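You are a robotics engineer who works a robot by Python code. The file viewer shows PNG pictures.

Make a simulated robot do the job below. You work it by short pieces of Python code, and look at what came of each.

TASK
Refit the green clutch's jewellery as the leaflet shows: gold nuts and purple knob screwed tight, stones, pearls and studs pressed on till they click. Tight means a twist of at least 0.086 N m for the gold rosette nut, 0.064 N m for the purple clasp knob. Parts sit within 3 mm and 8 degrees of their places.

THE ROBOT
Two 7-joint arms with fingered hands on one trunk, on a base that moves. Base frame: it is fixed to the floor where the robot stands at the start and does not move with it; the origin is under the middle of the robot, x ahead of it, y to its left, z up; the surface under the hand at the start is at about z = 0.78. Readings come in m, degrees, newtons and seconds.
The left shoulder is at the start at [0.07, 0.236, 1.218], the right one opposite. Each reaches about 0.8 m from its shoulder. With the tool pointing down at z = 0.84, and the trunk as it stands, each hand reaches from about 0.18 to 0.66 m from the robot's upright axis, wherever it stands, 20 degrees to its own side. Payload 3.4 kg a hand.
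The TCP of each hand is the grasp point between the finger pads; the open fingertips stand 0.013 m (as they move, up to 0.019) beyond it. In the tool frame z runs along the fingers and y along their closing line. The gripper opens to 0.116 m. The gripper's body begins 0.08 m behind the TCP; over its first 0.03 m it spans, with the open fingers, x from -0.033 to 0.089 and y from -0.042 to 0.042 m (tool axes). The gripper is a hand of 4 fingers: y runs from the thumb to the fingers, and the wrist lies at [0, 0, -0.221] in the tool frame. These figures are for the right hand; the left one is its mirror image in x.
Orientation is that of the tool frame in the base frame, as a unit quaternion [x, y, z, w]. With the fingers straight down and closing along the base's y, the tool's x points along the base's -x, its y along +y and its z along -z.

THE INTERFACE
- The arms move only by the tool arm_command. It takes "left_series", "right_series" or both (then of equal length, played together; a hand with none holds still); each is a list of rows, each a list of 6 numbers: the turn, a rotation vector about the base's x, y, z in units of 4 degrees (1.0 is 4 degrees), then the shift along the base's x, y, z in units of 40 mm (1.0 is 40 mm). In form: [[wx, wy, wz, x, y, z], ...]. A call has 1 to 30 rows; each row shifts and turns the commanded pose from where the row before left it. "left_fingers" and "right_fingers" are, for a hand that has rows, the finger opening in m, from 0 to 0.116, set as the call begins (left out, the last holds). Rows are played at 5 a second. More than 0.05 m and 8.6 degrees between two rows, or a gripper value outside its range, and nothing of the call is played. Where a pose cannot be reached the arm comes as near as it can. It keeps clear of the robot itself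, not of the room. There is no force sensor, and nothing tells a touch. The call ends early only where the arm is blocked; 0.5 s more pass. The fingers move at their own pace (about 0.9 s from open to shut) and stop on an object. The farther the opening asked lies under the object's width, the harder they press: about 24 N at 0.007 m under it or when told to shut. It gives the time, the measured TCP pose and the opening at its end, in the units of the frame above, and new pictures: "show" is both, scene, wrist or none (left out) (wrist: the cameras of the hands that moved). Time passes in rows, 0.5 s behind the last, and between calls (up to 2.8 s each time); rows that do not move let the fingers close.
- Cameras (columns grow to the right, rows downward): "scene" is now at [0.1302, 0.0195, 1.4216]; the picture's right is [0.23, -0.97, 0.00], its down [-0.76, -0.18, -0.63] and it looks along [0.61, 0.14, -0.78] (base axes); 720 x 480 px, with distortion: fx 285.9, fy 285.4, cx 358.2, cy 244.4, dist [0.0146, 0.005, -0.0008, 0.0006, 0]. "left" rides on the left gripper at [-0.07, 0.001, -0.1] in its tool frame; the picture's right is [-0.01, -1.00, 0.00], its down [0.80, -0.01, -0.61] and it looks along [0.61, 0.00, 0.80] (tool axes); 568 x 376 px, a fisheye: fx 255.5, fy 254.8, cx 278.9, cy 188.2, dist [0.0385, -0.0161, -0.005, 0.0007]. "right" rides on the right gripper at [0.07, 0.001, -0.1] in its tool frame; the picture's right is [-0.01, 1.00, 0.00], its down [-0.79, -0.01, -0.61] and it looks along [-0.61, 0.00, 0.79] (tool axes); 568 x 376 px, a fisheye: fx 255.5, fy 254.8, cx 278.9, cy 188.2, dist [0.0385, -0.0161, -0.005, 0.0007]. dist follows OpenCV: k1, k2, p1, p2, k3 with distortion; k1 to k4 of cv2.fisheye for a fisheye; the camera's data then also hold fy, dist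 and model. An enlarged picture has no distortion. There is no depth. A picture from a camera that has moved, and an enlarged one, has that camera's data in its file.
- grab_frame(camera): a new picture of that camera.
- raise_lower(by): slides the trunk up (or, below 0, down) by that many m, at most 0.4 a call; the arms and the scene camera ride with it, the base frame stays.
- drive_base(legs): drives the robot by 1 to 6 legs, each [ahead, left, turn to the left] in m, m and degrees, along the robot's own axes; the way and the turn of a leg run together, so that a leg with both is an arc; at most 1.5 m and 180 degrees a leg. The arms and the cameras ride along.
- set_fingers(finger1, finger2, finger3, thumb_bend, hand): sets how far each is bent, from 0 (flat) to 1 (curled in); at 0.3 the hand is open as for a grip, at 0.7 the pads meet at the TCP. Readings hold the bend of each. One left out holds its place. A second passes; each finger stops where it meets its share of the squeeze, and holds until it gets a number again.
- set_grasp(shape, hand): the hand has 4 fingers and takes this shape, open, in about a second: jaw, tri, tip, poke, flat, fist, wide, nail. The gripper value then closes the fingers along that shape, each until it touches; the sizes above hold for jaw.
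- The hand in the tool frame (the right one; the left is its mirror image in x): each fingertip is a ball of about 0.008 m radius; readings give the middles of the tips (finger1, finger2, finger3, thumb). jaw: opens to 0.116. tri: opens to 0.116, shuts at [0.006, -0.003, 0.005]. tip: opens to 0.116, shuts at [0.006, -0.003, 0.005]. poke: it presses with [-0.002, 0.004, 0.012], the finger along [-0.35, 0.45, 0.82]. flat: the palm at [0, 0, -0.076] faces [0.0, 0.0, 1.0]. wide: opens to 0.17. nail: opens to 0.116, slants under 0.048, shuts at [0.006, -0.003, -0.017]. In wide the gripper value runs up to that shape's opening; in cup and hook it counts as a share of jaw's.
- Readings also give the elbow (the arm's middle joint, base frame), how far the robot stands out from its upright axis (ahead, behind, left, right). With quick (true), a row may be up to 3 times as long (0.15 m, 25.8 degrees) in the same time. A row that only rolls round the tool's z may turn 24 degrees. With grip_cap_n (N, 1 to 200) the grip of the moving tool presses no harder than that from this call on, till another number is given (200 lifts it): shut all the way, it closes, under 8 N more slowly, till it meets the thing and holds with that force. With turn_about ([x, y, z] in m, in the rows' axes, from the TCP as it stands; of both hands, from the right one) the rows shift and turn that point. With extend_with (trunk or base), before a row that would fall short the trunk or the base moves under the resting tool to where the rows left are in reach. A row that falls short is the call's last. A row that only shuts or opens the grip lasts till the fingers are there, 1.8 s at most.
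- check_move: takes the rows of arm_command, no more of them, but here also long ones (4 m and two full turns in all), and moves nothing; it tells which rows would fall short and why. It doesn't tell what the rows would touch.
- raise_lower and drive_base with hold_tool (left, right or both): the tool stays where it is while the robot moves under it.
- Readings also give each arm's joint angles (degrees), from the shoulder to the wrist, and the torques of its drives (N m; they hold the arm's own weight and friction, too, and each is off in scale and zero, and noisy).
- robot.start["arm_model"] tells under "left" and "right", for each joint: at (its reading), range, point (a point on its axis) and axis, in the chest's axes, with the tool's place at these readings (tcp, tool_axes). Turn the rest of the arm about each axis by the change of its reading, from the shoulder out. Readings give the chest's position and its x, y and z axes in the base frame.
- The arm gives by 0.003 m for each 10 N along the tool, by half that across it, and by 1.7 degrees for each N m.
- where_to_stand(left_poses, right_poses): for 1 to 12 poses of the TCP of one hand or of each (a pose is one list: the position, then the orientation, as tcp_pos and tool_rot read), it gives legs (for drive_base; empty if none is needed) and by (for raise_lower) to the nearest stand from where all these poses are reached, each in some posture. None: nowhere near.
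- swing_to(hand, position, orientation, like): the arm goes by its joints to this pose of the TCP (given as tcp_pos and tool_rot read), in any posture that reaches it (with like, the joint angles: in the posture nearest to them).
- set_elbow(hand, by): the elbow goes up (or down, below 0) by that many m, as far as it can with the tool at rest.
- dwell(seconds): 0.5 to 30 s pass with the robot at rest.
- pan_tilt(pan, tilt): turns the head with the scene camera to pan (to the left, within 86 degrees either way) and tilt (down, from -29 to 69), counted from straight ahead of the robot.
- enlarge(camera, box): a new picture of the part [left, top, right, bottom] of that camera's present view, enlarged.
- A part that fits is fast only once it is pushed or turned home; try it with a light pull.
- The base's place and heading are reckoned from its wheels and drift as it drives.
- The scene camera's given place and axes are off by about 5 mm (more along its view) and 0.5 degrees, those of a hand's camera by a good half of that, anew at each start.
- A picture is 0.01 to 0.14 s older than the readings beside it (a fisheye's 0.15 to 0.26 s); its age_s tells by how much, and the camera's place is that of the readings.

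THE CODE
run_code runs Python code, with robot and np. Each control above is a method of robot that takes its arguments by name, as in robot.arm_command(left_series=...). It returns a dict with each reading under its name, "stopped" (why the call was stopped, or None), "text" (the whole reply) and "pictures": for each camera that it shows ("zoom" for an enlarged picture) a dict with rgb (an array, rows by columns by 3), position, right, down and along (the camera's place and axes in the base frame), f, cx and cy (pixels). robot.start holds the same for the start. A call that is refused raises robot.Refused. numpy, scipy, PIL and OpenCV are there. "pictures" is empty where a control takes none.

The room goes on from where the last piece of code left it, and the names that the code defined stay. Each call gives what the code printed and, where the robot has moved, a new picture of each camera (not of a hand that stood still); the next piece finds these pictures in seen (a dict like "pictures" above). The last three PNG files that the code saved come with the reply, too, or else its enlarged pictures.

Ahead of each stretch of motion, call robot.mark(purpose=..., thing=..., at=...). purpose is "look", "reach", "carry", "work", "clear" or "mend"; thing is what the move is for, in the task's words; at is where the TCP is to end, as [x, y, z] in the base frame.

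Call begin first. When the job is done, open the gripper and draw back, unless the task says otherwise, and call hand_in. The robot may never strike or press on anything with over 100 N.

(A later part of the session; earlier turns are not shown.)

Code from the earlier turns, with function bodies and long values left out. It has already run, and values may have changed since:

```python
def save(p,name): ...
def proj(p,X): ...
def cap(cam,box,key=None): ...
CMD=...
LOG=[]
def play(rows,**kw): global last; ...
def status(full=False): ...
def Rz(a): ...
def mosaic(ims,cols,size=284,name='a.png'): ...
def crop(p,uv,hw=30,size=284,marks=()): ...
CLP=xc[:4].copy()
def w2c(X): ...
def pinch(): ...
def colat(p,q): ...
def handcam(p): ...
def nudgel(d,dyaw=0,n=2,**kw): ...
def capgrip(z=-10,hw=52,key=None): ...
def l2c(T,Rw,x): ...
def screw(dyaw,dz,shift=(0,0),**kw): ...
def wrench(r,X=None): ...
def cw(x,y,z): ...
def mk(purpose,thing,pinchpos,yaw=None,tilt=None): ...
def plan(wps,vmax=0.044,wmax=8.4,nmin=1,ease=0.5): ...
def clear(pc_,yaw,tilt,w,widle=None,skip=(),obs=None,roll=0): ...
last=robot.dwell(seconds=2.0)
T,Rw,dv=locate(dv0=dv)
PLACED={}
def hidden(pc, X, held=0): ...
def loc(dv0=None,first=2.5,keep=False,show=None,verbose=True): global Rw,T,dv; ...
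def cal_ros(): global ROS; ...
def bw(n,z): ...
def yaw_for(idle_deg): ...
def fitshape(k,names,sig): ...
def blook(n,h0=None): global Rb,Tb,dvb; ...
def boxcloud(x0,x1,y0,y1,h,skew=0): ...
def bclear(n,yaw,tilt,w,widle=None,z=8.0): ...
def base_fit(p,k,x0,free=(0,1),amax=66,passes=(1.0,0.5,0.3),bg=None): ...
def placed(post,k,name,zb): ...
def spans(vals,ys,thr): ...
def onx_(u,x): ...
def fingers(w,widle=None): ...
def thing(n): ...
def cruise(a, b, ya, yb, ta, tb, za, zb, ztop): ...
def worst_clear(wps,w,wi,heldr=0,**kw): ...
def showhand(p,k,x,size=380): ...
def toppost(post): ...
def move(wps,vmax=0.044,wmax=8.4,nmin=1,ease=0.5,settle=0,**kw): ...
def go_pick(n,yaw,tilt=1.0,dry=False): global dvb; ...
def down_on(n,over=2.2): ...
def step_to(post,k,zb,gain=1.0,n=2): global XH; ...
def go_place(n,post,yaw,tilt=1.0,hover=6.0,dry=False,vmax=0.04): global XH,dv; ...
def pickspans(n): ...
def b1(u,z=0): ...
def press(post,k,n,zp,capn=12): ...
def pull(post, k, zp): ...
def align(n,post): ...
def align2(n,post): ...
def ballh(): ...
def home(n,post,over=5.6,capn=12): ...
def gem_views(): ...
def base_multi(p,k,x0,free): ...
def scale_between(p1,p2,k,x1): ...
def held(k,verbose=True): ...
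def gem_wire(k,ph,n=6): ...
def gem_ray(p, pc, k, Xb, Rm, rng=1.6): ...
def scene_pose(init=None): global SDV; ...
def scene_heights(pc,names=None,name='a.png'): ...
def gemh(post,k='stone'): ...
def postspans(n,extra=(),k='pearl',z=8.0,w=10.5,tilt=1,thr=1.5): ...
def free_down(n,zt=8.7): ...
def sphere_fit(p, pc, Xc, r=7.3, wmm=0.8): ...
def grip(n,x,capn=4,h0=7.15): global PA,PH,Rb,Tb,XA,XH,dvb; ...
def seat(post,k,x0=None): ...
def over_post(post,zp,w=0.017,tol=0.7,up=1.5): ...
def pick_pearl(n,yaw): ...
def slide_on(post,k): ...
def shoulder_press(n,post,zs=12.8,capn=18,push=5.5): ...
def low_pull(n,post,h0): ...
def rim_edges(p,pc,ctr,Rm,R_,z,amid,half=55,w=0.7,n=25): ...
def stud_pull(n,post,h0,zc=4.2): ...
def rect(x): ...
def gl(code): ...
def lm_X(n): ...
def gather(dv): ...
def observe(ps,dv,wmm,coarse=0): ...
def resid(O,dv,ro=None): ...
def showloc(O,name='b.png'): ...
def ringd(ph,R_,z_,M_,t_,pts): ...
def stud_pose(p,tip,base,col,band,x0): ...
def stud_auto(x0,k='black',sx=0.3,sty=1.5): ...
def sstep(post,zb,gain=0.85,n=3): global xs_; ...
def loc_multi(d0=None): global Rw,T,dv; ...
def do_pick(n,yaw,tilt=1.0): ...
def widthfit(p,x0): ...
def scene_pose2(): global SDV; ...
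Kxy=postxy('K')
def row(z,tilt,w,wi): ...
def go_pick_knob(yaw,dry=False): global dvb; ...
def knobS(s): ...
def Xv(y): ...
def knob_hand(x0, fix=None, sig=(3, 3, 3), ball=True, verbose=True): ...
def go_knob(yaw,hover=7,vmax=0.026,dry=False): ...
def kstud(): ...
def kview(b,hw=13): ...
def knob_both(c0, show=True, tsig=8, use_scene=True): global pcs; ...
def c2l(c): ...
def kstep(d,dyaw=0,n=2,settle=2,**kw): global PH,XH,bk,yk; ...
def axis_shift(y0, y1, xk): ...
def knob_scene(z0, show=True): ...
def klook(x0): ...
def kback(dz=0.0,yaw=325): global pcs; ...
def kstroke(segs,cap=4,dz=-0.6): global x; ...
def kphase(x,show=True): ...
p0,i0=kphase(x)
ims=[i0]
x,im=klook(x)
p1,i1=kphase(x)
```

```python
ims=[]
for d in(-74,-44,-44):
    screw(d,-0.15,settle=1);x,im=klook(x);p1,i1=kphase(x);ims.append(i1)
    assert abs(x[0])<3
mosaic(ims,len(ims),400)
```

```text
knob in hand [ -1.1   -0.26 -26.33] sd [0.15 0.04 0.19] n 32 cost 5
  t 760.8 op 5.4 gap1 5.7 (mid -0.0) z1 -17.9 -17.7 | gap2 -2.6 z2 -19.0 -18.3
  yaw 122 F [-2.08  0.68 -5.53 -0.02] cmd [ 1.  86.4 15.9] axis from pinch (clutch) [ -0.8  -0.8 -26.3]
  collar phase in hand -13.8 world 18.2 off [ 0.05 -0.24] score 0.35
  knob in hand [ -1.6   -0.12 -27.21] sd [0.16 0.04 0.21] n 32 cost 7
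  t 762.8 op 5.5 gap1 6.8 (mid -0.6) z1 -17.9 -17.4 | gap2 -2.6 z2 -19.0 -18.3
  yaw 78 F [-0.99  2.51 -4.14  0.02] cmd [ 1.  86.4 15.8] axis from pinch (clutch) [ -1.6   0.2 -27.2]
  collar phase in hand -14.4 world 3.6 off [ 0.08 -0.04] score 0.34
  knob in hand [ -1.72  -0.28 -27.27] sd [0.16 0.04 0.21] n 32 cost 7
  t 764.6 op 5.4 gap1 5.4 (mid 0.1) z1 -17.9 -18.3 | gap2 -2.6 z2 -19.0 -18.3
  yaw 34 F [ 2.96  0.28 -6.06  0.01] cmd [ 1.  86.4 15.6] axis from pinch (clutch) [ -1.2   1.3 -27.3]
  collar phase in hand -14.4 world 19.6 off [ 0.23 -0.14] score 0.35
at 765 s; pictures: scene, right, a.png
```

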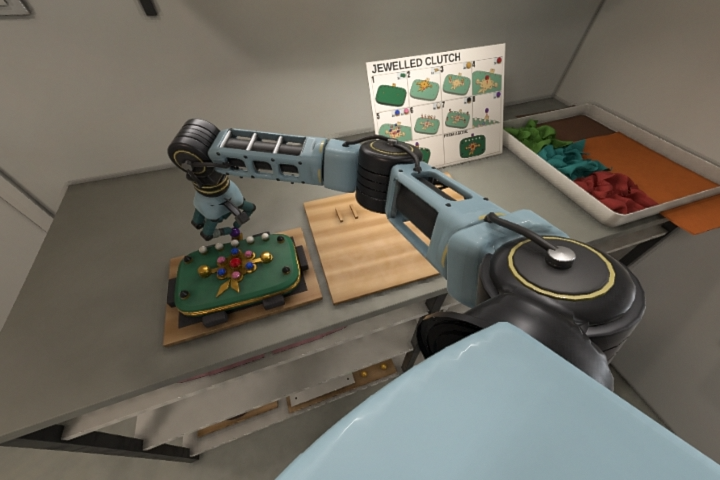

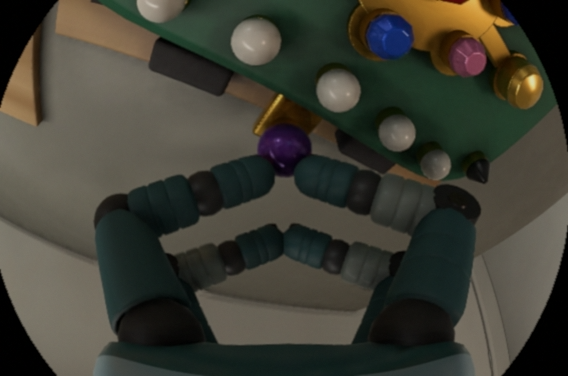

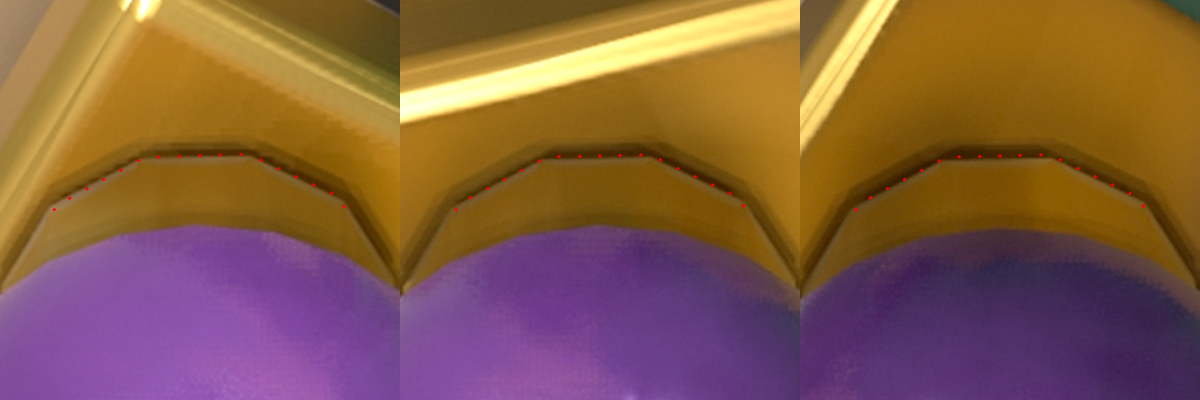

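```python
e_=Rz(CMD['yaw']+180-CLP[3])@x
screw(-39,0.4,shift=tuple(0.4*e_[:2]),settle=1);x,im=klook(x);p1,i0=kphase(x)
loc_multi();print('base by wrist',l2c(T,Rw,x).round(2))
pcs=scene_pose2();z_,i1=knob_scene(-6.0);mosaic([i0,i1],2,450)
```

```text
knob in hand [ -1.23  -0.3  -27.32] sd [0.15 0.04 0.19] n 32 cost 5
  t 766.3 op 5.5 gap1 5.4 (mid 0.1) z1 -17.9 -18.3 | gap2 -2.6 z2 -19.0 -18.3
  yaw -5 F [ 4.1   1.39 -3.3  -0.05] cmd [ 0.5 86.9 16. ] axis from pinch (clutch) [ -0.2   1.3 -27.3]
  collar phase in hand 14.7 world 9.7 off [ 0.24 -0.05] score 0.35
loc R90:24 P2:32 P3:25 P4:15 P1:30 P0:22 FR:29 dv [-0.28 -0.15  0.31  1.8  -2.86 -1.78] sd [0.03 0.04 0.32] cost 14 | pinch [-0.01 89.87 21.34] true-cmd [2.9 0.6 5.3]
base by wrist [ 0.07 91.26 -5.97]
scene R30:17 R90:13 R150:13 R210:20 R270:11 R330:25 P2:12 P3:12 P1:12 SL:38 SR:36 [-0.18 -0.35 -0.56 -0.47  0.59  5.4 ] cost 16
  head camera: base -5.84 side 0.07 n 32
at 766 s; pictures: scene, right, a.png
```

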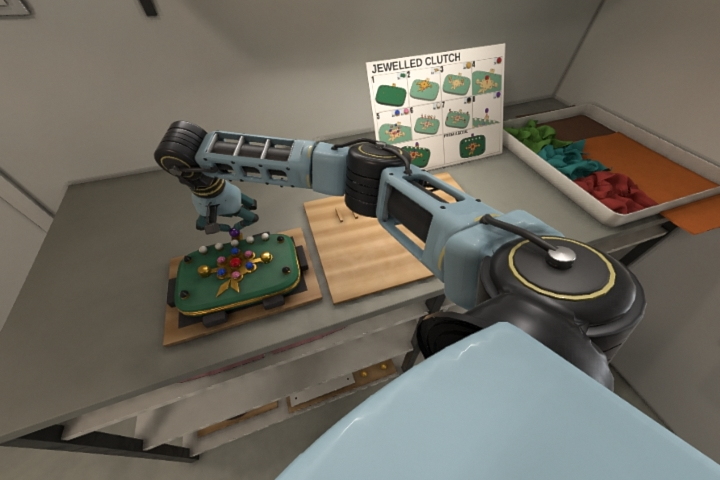

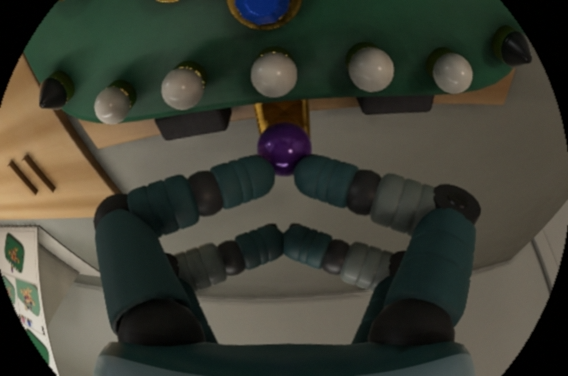

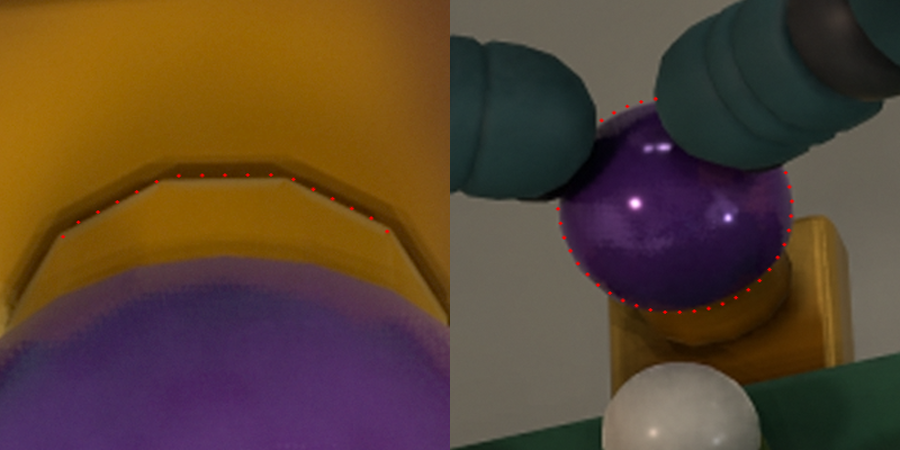

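```python
zk=-5.9
zk,i1=kback(-1.2,yaw=325)
play([[0]*6]*2,right_fingers=0.0,grip_cap_n=5);x,im=klook(np.array([0,-0.8,-25.]));p0,i0=kphase(x);ims=[i0]
assert abs(x[0])<2.5
pl=p0
for d in(-134,-74,-44,-44):
    screw(d,-0.1,settle=1);x,im=klook(x);p1,i1=kphase(x);ims.append(i1);lag=(p1-pl+15)%30-15;pl=p1;print('   lag %.1f'%lag)
    if abs(lag)>6.5 or abs(x[0])>3:break
mosaic(ims,len(ims),320)
```

```text
scene R30:17 R90:13 R150:13 R210:20 R270:12 R330:25 P2:12 P3:13 SL:38 SR:36 [-0.15 -0.31 -0.57 -0.13  0.41  5.72] cost 15
  head camera: base -6.26 side 0.12 n 35
  knob in hand [ -1.59  -0.66 -26.49] sd [0.15 0.04 0.18] n 32 cost 5
  t 778.6 op 5.8 gap1 7.7 (mid 0.7) z1 -16.8 -17.4 | gap2 -1.0 z2 -19.2 -18.7
  yaw 325 F [ 0.17 -0.   -1.15  0.01] cmd [ 1.  86.4 16. ] axis from pinch (clutch) [  0.4   1.7 -26.5]
  collar phase in hand -12.1 world 12.9 off [ 0.2  -0.21] score 0.34
  knob in hand [ -0.44   0.03 -27.21] sd [0.15 0.03 0.19] n 33 cost 6
  t 782.7 op 5.4 gap1 6.3 (mid 0.1) z1 -19.2 -19.2 | gap2 -1.0 z2 -19.2 -18.7
  yaw 191 F [-2.16 -0.47 -3.8  -0.05] cmd [ 1.  86.4 15.9] axis from pinch (clutch) [  0.   -0.4 -27.2]
  collar phase in hand -2.7 world 8.3 off [-0.11 -0.11] score 0.33
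   lag 9.5
at 783 s; pictures: scene, right, a.png
```

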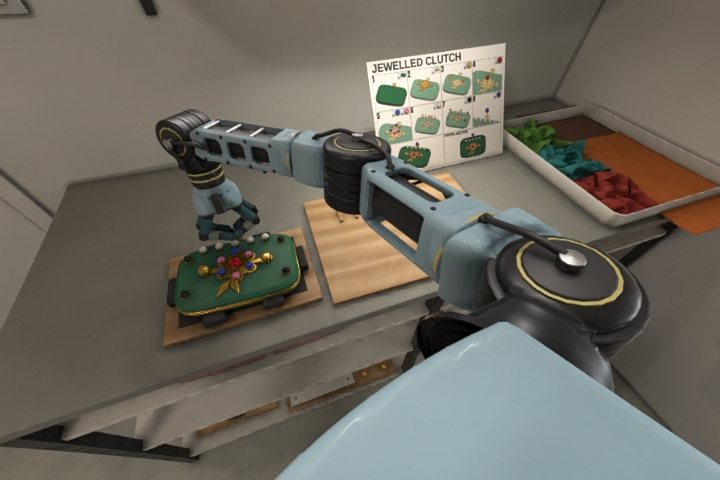

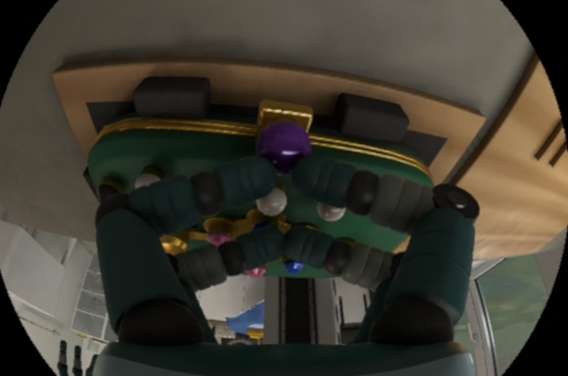

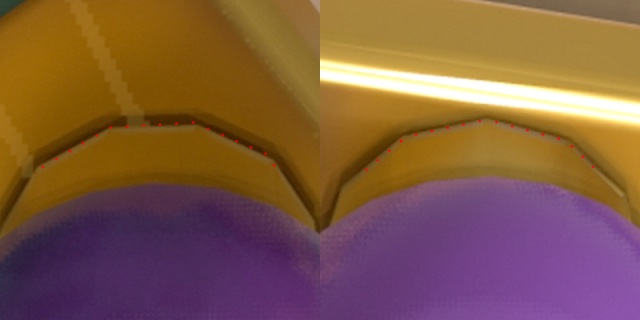

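```python
screw(-12,0,settle=1);x,im=klook(x);p1,i1=kphase(x);print('lag',(p1-pl+8)%30-8);pl=p1;mosaic([i1],1,400);status()
```

```text
knob in hand [ -0.52  -0.02 -27.25] sd [0.15 0.03 0.19] n 33 cost 6
  t 783.6 op 5.4 gap1 6.3 (mid 0.1) z1 -19.2 -19.2 | gap2 -1.0 z2 -19.2 -18.7
  yaw 179 F [-1.34 -0.87 -6.81 -0.13] cmd [ 1.  86.4 15.9] axis from pinch (clutch) [ -0.   -0.5 -27.3]
  collar phase in hand -3.8 world 25.2 off [ 0.21 -0.23] score 0.32
lag -1.1318241152336181
t 783.6 stop None tcp [0.6679 0.4666 0.8416] yaw 179.0 err mm [1.7 5.8 7.8] deg [-0.11  0.29 -0.03] open 0.0054
  q [80.1, 19.5, -78.2, 47.8, -92.0, 96.0, -30.7] tau [11.78, 1.03, 3.22, 1.25, 0.16, 0.23, 0.07]
at 784 s; pictures: scene, right, a.png
```

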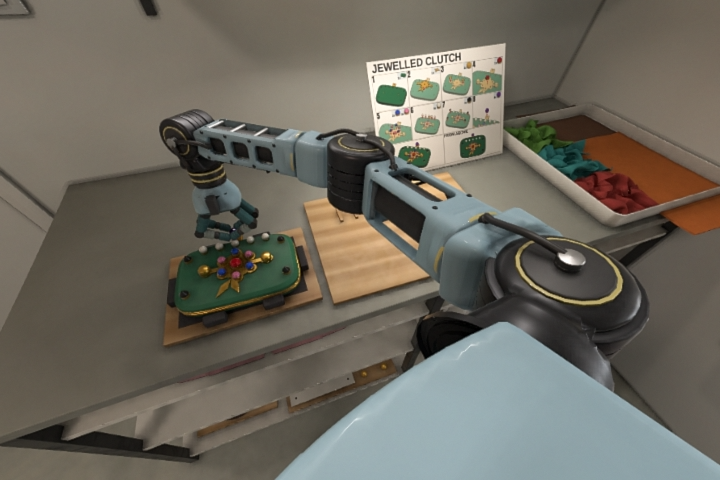

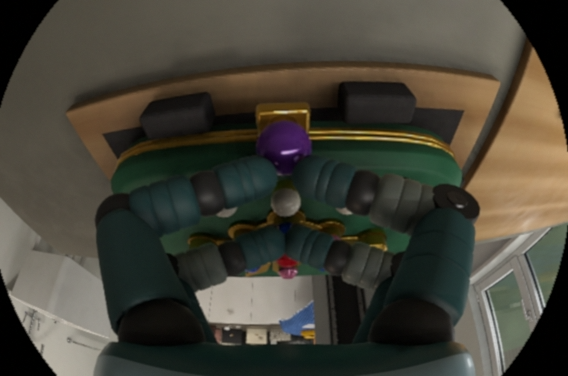

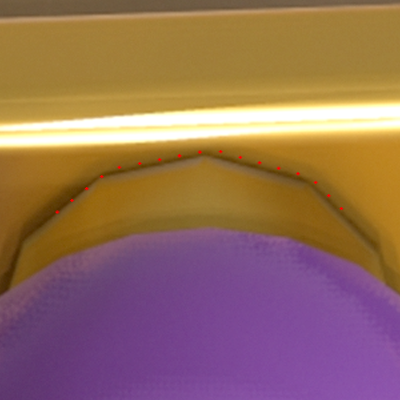

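```python
ims=[]
for d in(-44,-44,-44,-44):
    screw(d,0.15,settle=1);x,im=klook(x);p1,i1=kphase(x);ims.append(i1);lag=(p1-pl+8)%30-8;pl=p1;print('   lag %.1f'%lag)
    if abs(lag)>6 or abs(x[0])>3:break
mosaic(ims,len(ims),360)
```

```text
knob in hand [  0.27  -0.48 -27.14] sd [0.16 0.03 0.24] n 31 cost 4
  t 785.3 op 4.5 gap1 1.3 (mid -2.4) z1 -20.9 -19.2 | gap2 -2.7 z2 -19.0 -18.7
  yaw 135 F [-3.08 -2.45 -4.29 -0.  ] cmd [ 1.  86.4 16. ] axis from pinch (clutch) [  0.5  -0.2 -27.1]
  collar phase in hand 5.0 world 20.0 off [0.21 0.17] score 0.30
   lag 8.7
at 785 s; pictures: scene, right, a.png
```

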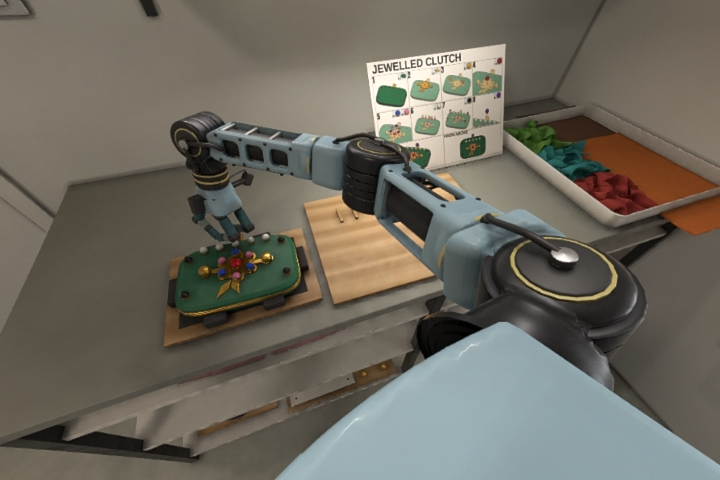

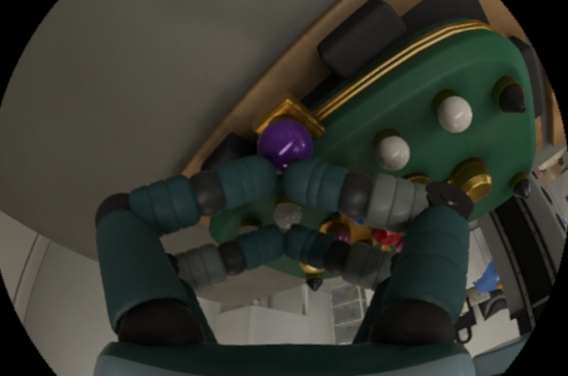

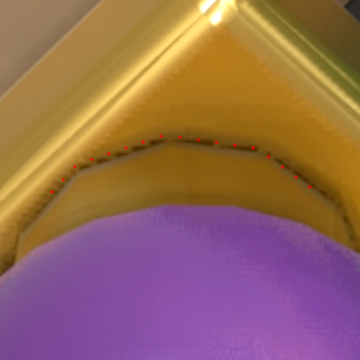

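```python
for i in range(3):
    r_=robot.grab_frame(camera='right');print(list(r_.keys())[:30] if i==0 else '',r_.get('right_joint torques'),r_.get('time'))
for z in(5.0,6.2,7.5):
    print(z,[(y,clear([*Kxy,z],y,1,20,-3,skip=['K'])[0][0],clear([*Kxy,z],y,1,29,29,skip=['K'])[0][0]) for y in(-25,-20,-10,0,10,20,25,30)])
print([(round(l[1]['time']),round(l[0]['yaw']),l[1]['right_joint torques'][6]) for l in LOG[-45:]])
```

```text
['stopped', 'text', 'taken', 'pictures'] None None
 None None
 None None
5.0 [(-25, -0.0, -1.4), (-20, 1.7, 0.5), (-10, 9.1, 8.7), (0, 18.3, 18.1), (10, 10.9, 10.6), (20, 2.8, 1.8), (25, 0.4, -1.0), (30, -0.1, -1.6)]
6.2 [(-25, 1.1, -0.3), (-20, 2.7, 1.5), (-10, 9.8, 9.4), (0, 18.5, 18.2), (10, 11.6, 11.2), (20, 3.7, 2.8), (25, 1.5, 0.2), (30, 1.0, -0.4)]
7.5 [(-25, 2.3, 1.0), (-20, 3.7, 2.7), (-10, 10.6, 10.2), (0, 18.7, 18.4), (10, 12.3, 12.0), (20, 4.8, 3.8), (25, 2.7, 1.4), (30, 2.2, 0.9)]
[(673, 150, 0.01), (674, 150, -0.13), (676, 150, -0.02), (677, 150, -0.05), (678, 150, -0.07), (679, 150, -0.07), (680, 147, -0.03), (686, 22, -0.03), (687, 22, -0.02), (688, 22, -0.05), (690, 22, -0.09), (691, 22, -0.06), (691, 22, 0.01), (693, -13, 0.03), (694, -13, -0.05), (700, 163, -0.04), (705, 324, -0.03), (706, 324, -0.06), (707, 324, -0.07), (709, 324, -0.03), (711, 249, 0.01), (715, 129, 0.14), (719, -4, 0.02), (720, -4, -0.08), (725, 165, -0.06), (730, 325, -0.15), (731, 325, -0.04), (736, 165, 0.01), (741, -5, -0.06), (742, -5, -0.11), (748, 156, -0.04), (753, 300, -0.09), (755, 300, -0.03), (758, 196, 0.0), (761, 122, -0.02), (763, 78, -0.05), (765, 34, -0.1), (766, -5, 0.02), (768, -5, -0.14), (772, 164, -0.12), (777, 325, -0.1), (779, 325, -0.07), (783, 191, -0.03), (784, 179, 0.07), (785, 135, 0.01)]
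at 785 s; pictures: none, as the robot has not moved
```

```python
zk=-6.3
mk('work',thing('knob'),cw(*Kxy,6.3),16,1.0)
pE=cw(*Kxy,6.8)-np.array([.0045,0.0,.0028]);p_=pinch()
wps=[(p_+[0,0,0.005],120,12),(np.r_[pE[:2],p_[2]+0.006],65,10),(np.r_[pE[:2],p_[2]+0.003],22,2),(pE+[0,0,0.004],16,1),(pE,16,1)]
st,rows=plan(wps,ease=0.3);print([min(clear(w2c(s_[:3])[0]+[0,4.5,2.5],s_[3],s_[4],29,29,skip=['K']))[0] for s_ in st])
play([[0]*6]*1,right_fingers=0.029)
move(wps,ease=0.3,settle=3);x,im=klook(np.array([0,0,-13.]));p0,i0=kphase(x);mosaic([im,i0],2,400);status()
```

```text
[7.1, 8.8, 7.2, 5.7, 4.4, 3.8, 3.9, 4.9, 6.6, 8.6, 10.9, 10.5, 10.7, 11.7, 13.1, 12.9, 6.0]
  knob in hand [  0.27   1.5  -13.81] sd [0.1  0.03 0.15] n 48 cost 13
  t 790.4 op 28.8 gap1 28.2 (mid 0.5) z1 -16.8 -17.5 | gap2 28.0 z2 -16.5 -17.9
  yaw 16 F [ 0.15 -0.12 -0.05  0.06] cmd [-0.1 86.9  4. ] axis from pinch (clutch) [  1.5   0.1 -13.8]
  collar phase in hand 7.5 world 23.5 off [ 0.1  -0.09] score 0.35
t 790.4 stop None tcp [0.7086 0.4703 0.8234] yaw 16.0 err mm [1.2 3.4 5.5] deg [ 0.03 -0.38 -0.02] open 0.0288
  q [76.3, 19.1, -73.8, 50.3, -108.4, 89.5, 133.6] tau [15.98, 0.43, 4.52, 2.29, -0.01, -0.01, -0.13]
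at 790 s; pictures: scene, right, a.png
```

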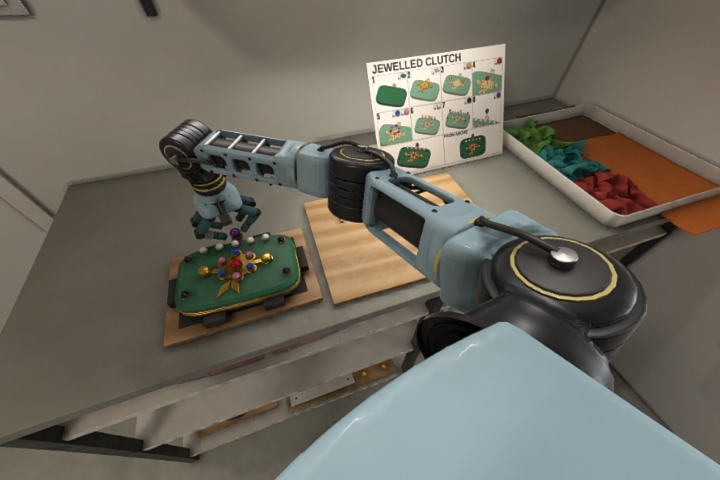

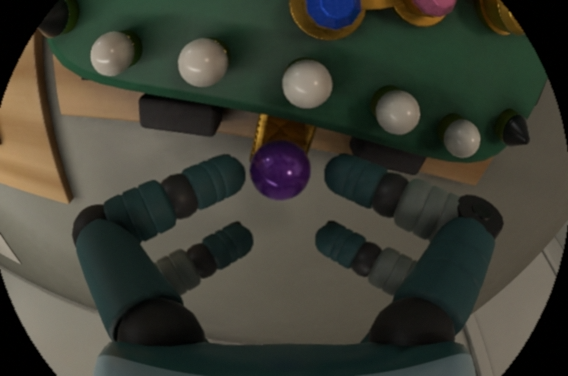

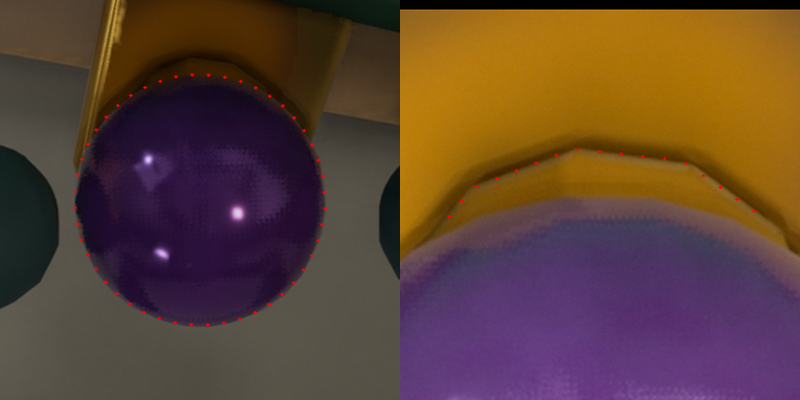

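```python
nudgel([0.2,1.2,-1.9],n=2,settle=3);x,im=klook(np.array([0,0,-12.]));mosaic([im],1,400)
```

```text
knob in hand [  0.36   0.28 -12.04] sd [0.1  0.03 0.15] n 48 cost 15
  t 791.5 op 28.8 gap1 28.2 (mid 0.5) z1 -16.8 -17.5 | gap2 28.0 z2 -16.5 -17.9
  yaw 16 F [-0.01  0.22  0.48 -0.09] cmd [ 1.1 87.   2.1] axis from pinch (clutch) [  0.4  -0.3 -12. ]
at 792 s; pictures: scene, a.png
```

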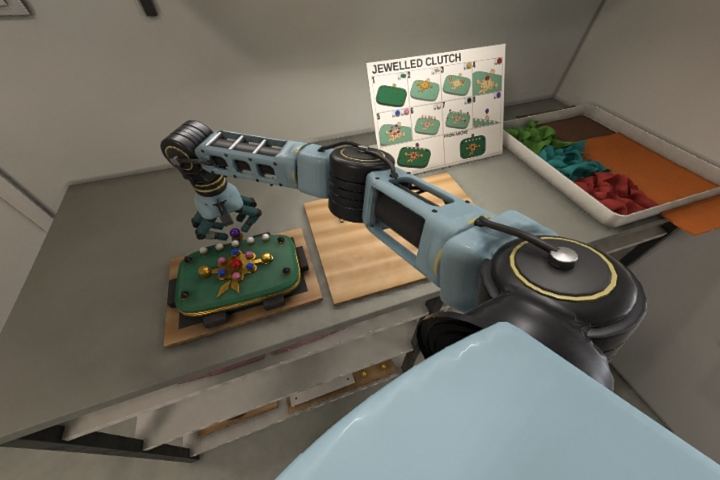

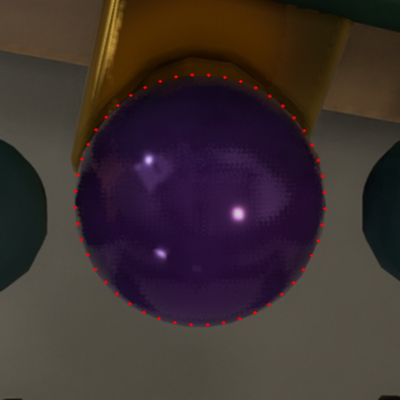

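```python
TL=[]
def klog():
    global x
    x,im=klook(x);p1,i1=kphase(x);TL.append((CMD['yaw'],p1,last['right_joint torques'][6],wrench(last)));print('   tau7',last['right_joint torques'][6],'tips',(np.array(last['right_fingertips'])*1000)[[0,3]].round(1).tolist())
    pg=capgrip(z=-6,hw=75);return [crop(pg,np.array([284,284]),284,400),i1]
play([[0]*6]*2,right_fingers=0.0,grip_cap_n=200);ims=klog()
assert abs(x[0])<1.5 and -14.5<x[2]<-9.5
screw(-11,0,settle=1);ims+=klog();mosaic(ims,4,400)
```

```text
knob in hand [  0.44   0.33 -12.08] sd [0.1  0.03 0.15] n 40 cost 7
  t 793.0 op 13.1 gap1 20.7 (mid -0.7) z1 -17.3 -16.9 | gap2 -2.5 z2 -16.9 -15.9
  yaw 16 F [-0.04 -0.29  0.82 -0.01] cmd [ 1.1 87.   2.1] axis from pinch (clutch) [  0.4  -0.3 -12.1]
  collar phase in hand 6.8 world 22.8 off [ 0.07 -0.13] score 0.35
   tau7 -0.06 tips [[18.6, 17.6, -17.3], [18.1, -19.1, -16.9]]
  knob in hand [  1.     0.54 -11.05] sd [0.1  0.04 0.16] n 33 cost 5
  t 794.4 op 11.7 gap1 16.8 (mid -0.8) z1 -18.2 -18.8 | gap2 -5.5 z2 -18.8 -19.8
  yaw 5 F [-0.31 -0.03  3.71 -0.01] cmd [ 1.1 87.   2.1] axis from pinch (clutch) [  0.6  -1.  -11. ]
  collar phase in hand 8.3 world 13.3 off [ 0.04 -0.17] score 0.35
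   tau7 -0.06 tips [[18.8, 15.6, -18.2], [19.6, -17.2, -18.8]]
at 794 s; pictures: scene, right, a.png
```

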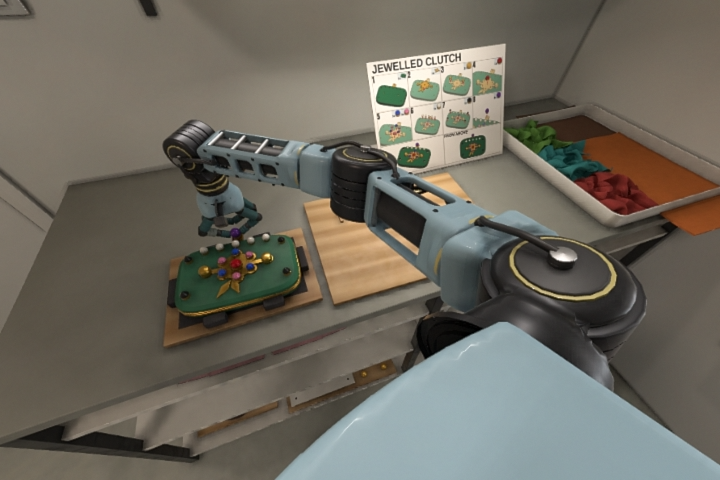

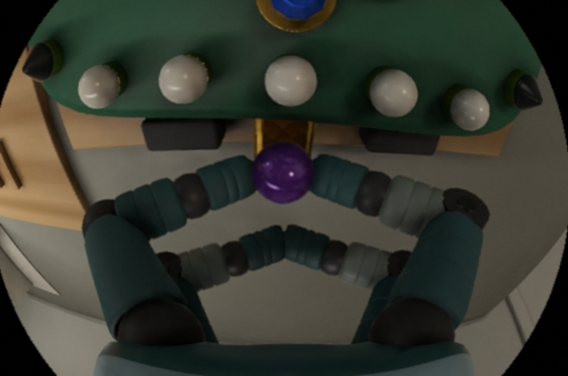

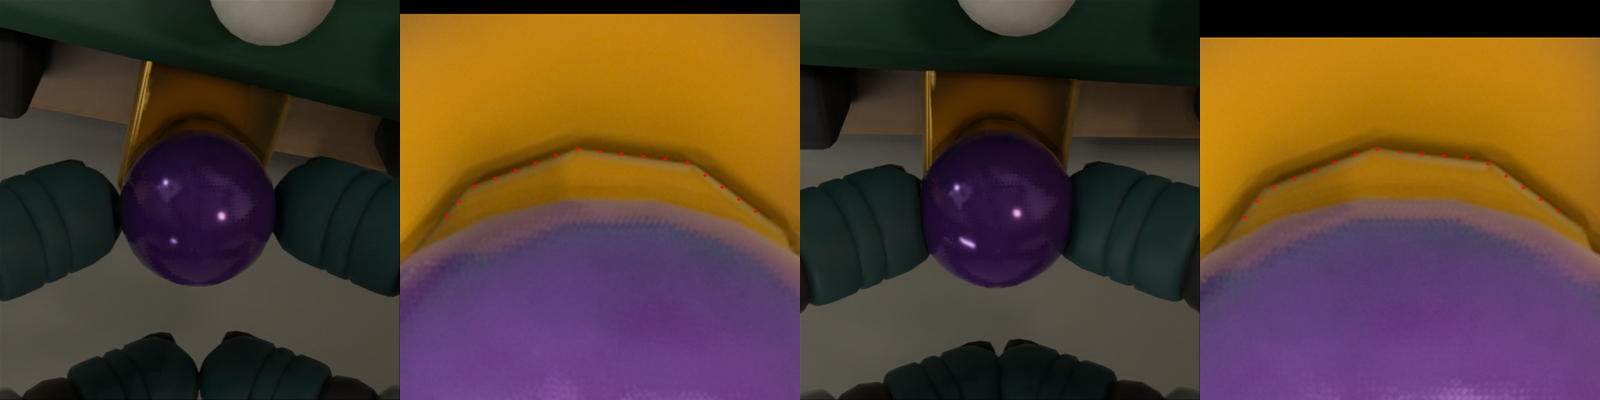

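```python
screw(-11,0.3,settle=1);ims=klog()
assert abs(x[0])<2.5 and -14.5<x[2]<-8.5
screw(-11,0.3,settle=1);ims+=klog();mosaic(ims,4,400);status()
```

```text
knob in hand [  0.86   0.57 -11.15] sd [0.1  0.04 0.16] n 33 cost 6
  t 795.3 op 11.7 gap1 16.8 (mid -0.8) z1 -18.2 -18.8 | gap2 -5.5 z2 -18.8 -19.8
  yaw -6 F [-0.42  0.27  1.5  -0.08] cmd [ 1.1 87.   2.4] axis from pinch (clutch) [  0.5  -0.9 -11.1]
  collar phase in hand 10.0 world 4.0 off [-0.03 -0.16] score 0.34
   tau7 0.02 tips [[18.8, 15.6, -18.2], [19.6, -17.2, -18.8]]
  knob in hand [  0.71   0.66 -11.16] sd [0.1  0.04 0.15] n 34 cost 4
  t 796.5 op 11.7 gap1 16.8 (mid -0.8) z1 -18.2 -18.8 | gap2 -5.5 z2 -18.8 -19.8
  yaw -17 F [ 0.15  0.51  4.31 -0.14] cmd [ 1.1 87.   2.7] axis from pinch (clutch) [  0.4  -0.9 -11.2]
  collar phase in hand 12.9 world 25.9 off [ 0.04 -0.09] score 0.35
   tau7 0.08 tips [[18.8, 15.6, -18.2], [19.6, -17.2, -18.8]]
t 796.5 stop None tcp [0.7093 0.4576 0.8229] yaw -17.0 err mm [1.9 2.9 6.3] deg [ 0.01 -0.16  0.45] open 0.0117
  q [74.9, 21.4, -71.9, 53.5, -109.9, 90.9, 166.7] tau [18.71, -0.67, 5.64, 2.03, 0.12, -0.11, 0.08]
at 797 s; pictures: scene, right, a.png
```

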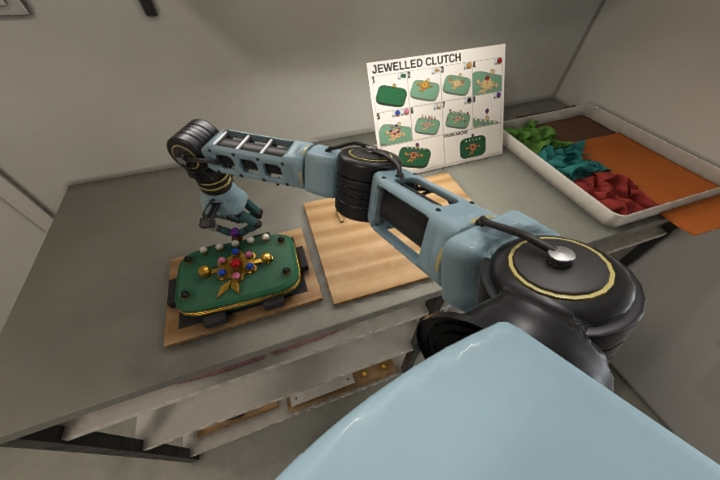

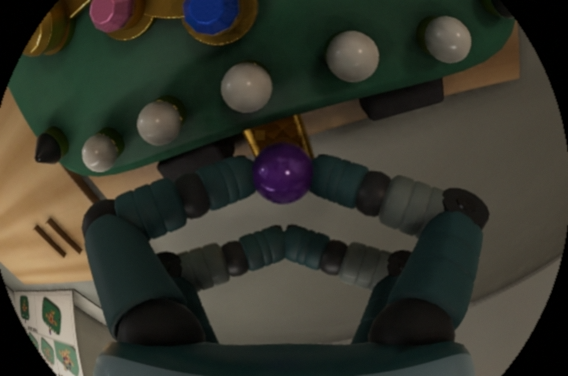

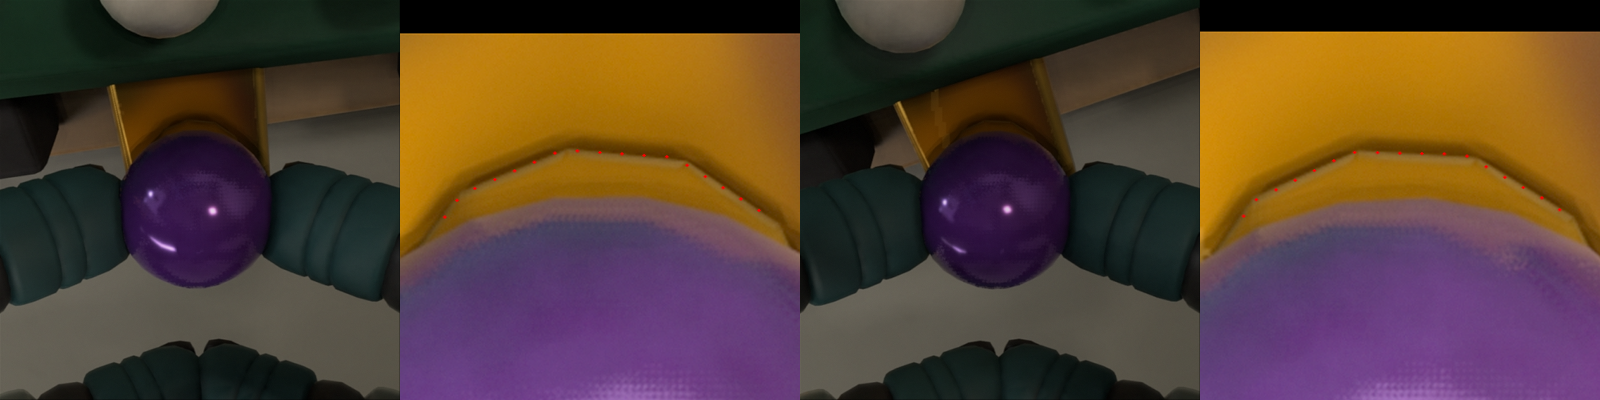

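```python
def hold(n=5):
    global last
    W_=[np.r_[wrench(last),last['right_joint torques'][6]]]
    for i in range(n):
        last=robot.dwell(seconds=0.5);W_.append(np.r_[wrench(last),last['right_joint torques'][6]])
    W_=np.array(W_);print('  tau7',W_[:,4],'mean',W_.mean(0).round(3),'se',(W_.std(0,ddof=1)/np.sqrt(len(W_))).round(3));return W_
W1=hold(4);ims=klog();mosaic(ims,2,400)
```

```text
tau7 [0.08 0.05 0.12 0.09 0.02] mean [ 0.159  0.595  3.059 -0.126  0.072] se [0.076 0.037 0.45  0.018 0.017]
  knob in hand [  0.63   0.66 -11.13] sd [0.1  0.04 0.15] n 35 cost 4
  t 798.5 op 11.7 gap1 16.8 (mid -0.8) z1 -18.2 -18.8 | gap2 -5.5 z2 -18.8 -19.8
  yaw -17 F [ 0.38  0.62  2.22 -0.07] cmd [ 1.1 87.   2.7] axis from pinch (clutch) [  0.4  -0.8 -11.1]
  collar phase in hand 11.7 world 24.7 off [-0.08 -0.07] score 0.35
   tau7 0.02 tips [[18.8, 15.6, -18.2], [19.6, -17.2, -18.8]]
at 799 s; pictures: scene, a.png
```

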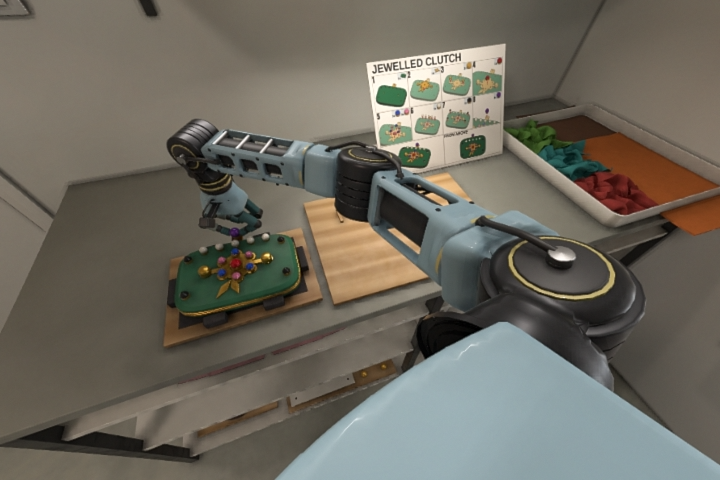

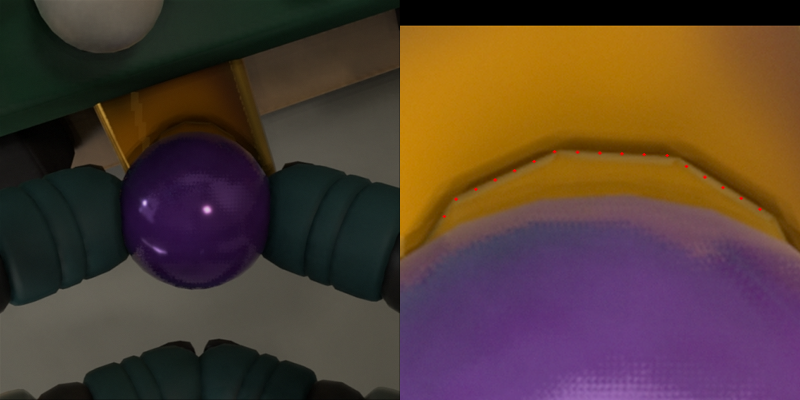

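```python
play([[0]*6]*1,right_fingers=0.028)
screw(31,0.0,shift=(0.2,-0.3),settle=2);x,im=klook(np.array([0.3,0.3,-12.]));p0,i0=kphase(x);mosaic([im,i0],2,400)
```

```text
knob in hand [  0.4    0.23 -12.63] sd [0.1  0.03 0.15] n 48 cost 14
  t 802.0 op 28.5 gap1 28.8 (mid -0.1) z1 -17.1 -16.9 | gap2 28.1 z2 -17.8 -17.0
  yaw 14 F [ 0.08 -0.31  0.96  0.03] cmd [ 1.3 86.7  2.7] axis from pinch (clutch) [  0.3  -0.3 -12.6]
  collar phase in hand 11.3 world 25.3 off [ 0.06 -0.06] score 0.34
at 802 s; pictures: scene, right, a.png
```

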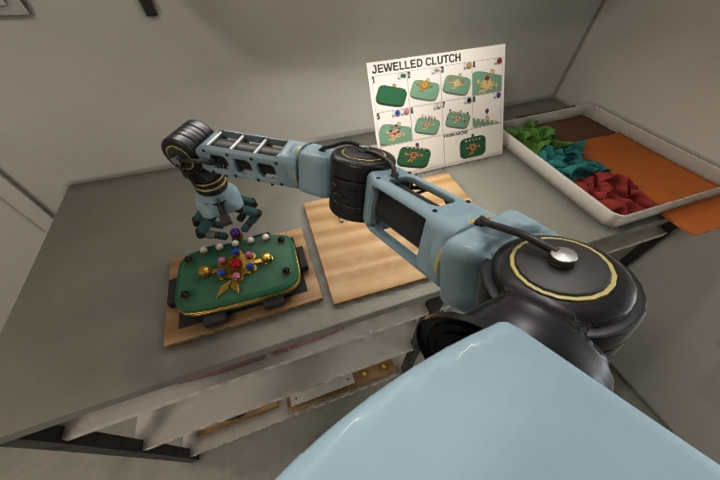

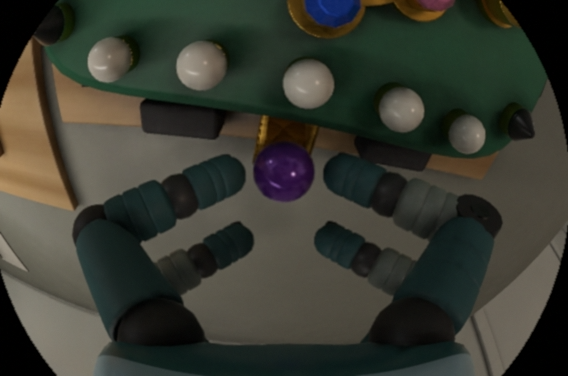

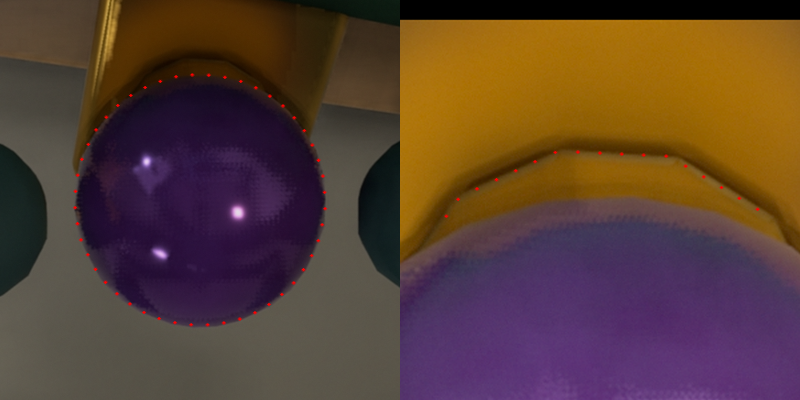

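```python
play([[0]*6]*2,right_fingers=0.0,grip_cap_n=200)
screw(-15,0,settle=1);ims=klog();W2=hold(3);mosaic(ims,2,400)
```

```text
knob in hand [  0.42   0.88 -11.93] sd [0.11 0.05 0.17] n 32 cost 6
  t 805.5 op 11.8 gap1 16.2 (mid -1.4) z1 -19.3 -18.8 | gap2 -6.7 z2 -20.4 -20.5
  yaw -1 F [ 0.28  0.76  3.57 -0.26] cmd [ 1.3 86.7  2.7] axis from pinch (clutch) [  0.9  -0.5 -11.9]
  collar phase in hand -14.1 world 14.9 off [ 0.02 -0.21] score 0.34
   tau7 0.21 tips [[19.9, 14.7, -19.3], [18.4, -17.5, -18.8]]
  tau7 [0.21 0.17 0.22 0.16] mean [ 0.095  1.089  3.2   -0.236  0.19 ] se [0.065 0.12  0.136 0.016 0.015]
at 807 s; pictures: scene, right, a.png
```

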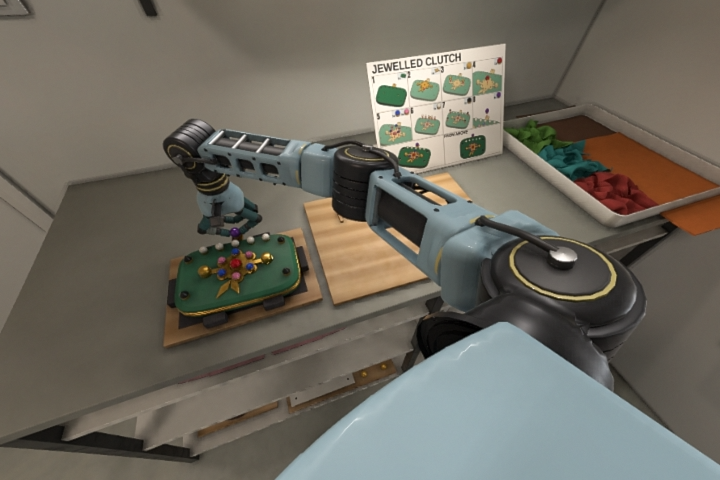

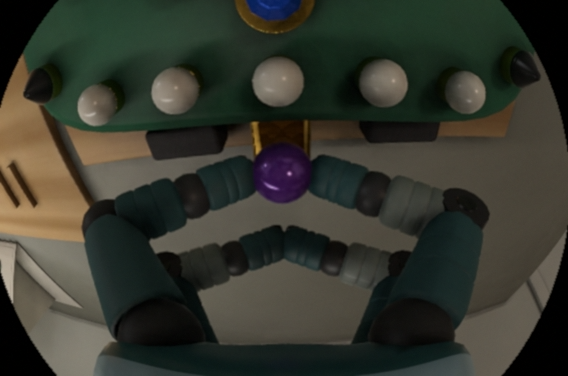

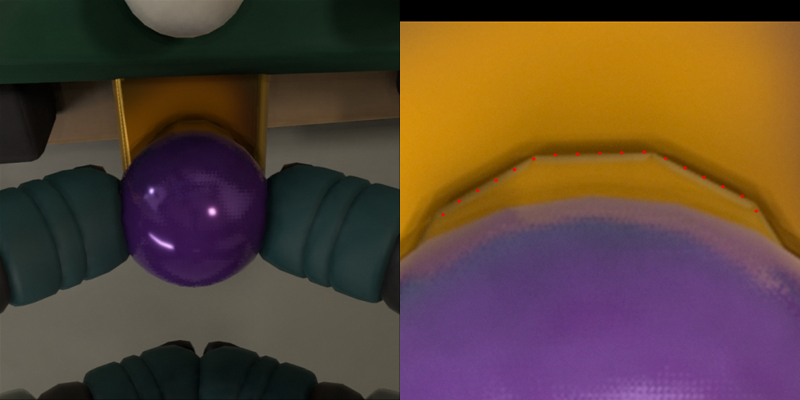

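```python
pF=np.array([0.58,0.20,0.99]);mk('clear',thing('knob'),pF,30,1.0)
play([[0]*6]*1,right_fingers=0.030)
p_=pinch();move([(p_+[0,0,0.030],CMD['yaw'],1.0),(p_+[-0.004,-0.012,0.075],CMD['yaw']+3,1.0)],vmax=0.025)
move([(pF,30,1.0)],vmax=0.04,settle=2,right_fingers=0.08);status()
PLACED['K']=('knob',-6.3)
```

```text
t 812.7 stop None tcp [0.5997 0.2122 0.9797] yaw 30.0 err mm [3.  2.6 6.4] deg [ 0.16 -0.26  0.02] open 0.0784
  q [75.5, 80.3, -56.8, 118.8, -83.9, 106.5, 129.1] tau [8.07, 2.02, 5.21, 0.33, -0.02, 0.09, -0.02]
at 813 s; pictures: scene, right
```

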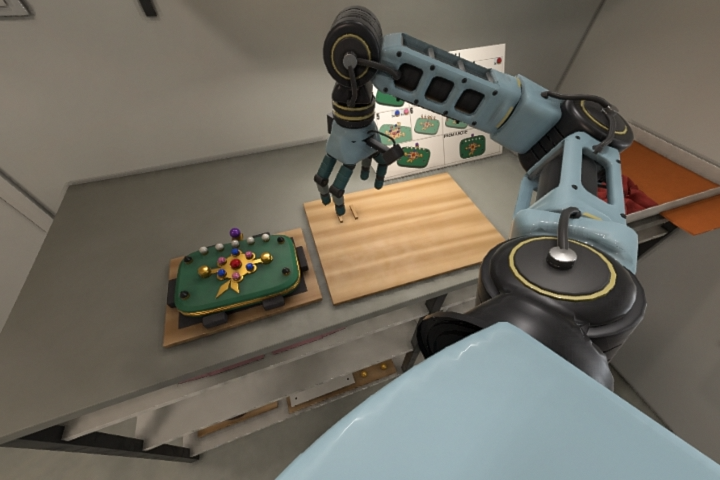

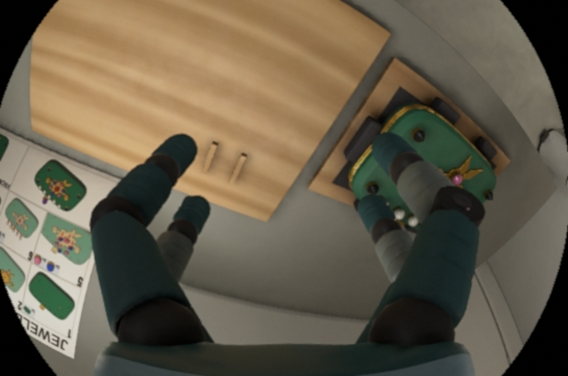

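```python
pcs=scene_pose2()
out=scene_heights(pcs,[n for n in PLACED if n!='K'],name='c.png'); zk,ik_=knob_scene(-6.4)
pA=cap('scene',[155,215,325,335]); save(pA,'a.png')
pB_=cap('scene',[385,130,500,178]); save(pB_,'b.png')
```

```text
scene R30:17 R90:13 R150:13 R210:20 R270:11 R330:23 P2:13 P4:12 P1:13 SL:38 SR:37 [-0.18 -0.37 -0.13  0.04 -2.2   5.63] cost 19
C above seat 0.49 sideways -0.06
R90 above seat 0.76 sideways -0.11
R150 above seat 0.64 sideways -0.16
R210 above seat 0.68 sideways 0.01
R270 above seat 0.75 sideways -0.06
R330 above seat 0.88 sideways -0.28
R30 above seat 0.73 sideways -0.08
P2 above seat 0.05 sideways -0.03
P3 above seat -0.01 sideways 0.01
P4 above seat -0.05 sideways 0.04
P1 above seat 0.07 sideways -0.07
P0 above seat -0.03 sideways -0.09
FL above seat 0.08 sideways -0.19
NL above seat 0.47 sideways -0.15
NR above seat 0.36 sideways 0.38
FR above seat 0.07 sideways 0.19
  head camera: base -6.46 side 0.08 n 48
at 813 s; pictures: c.png, a.png, b.png
```

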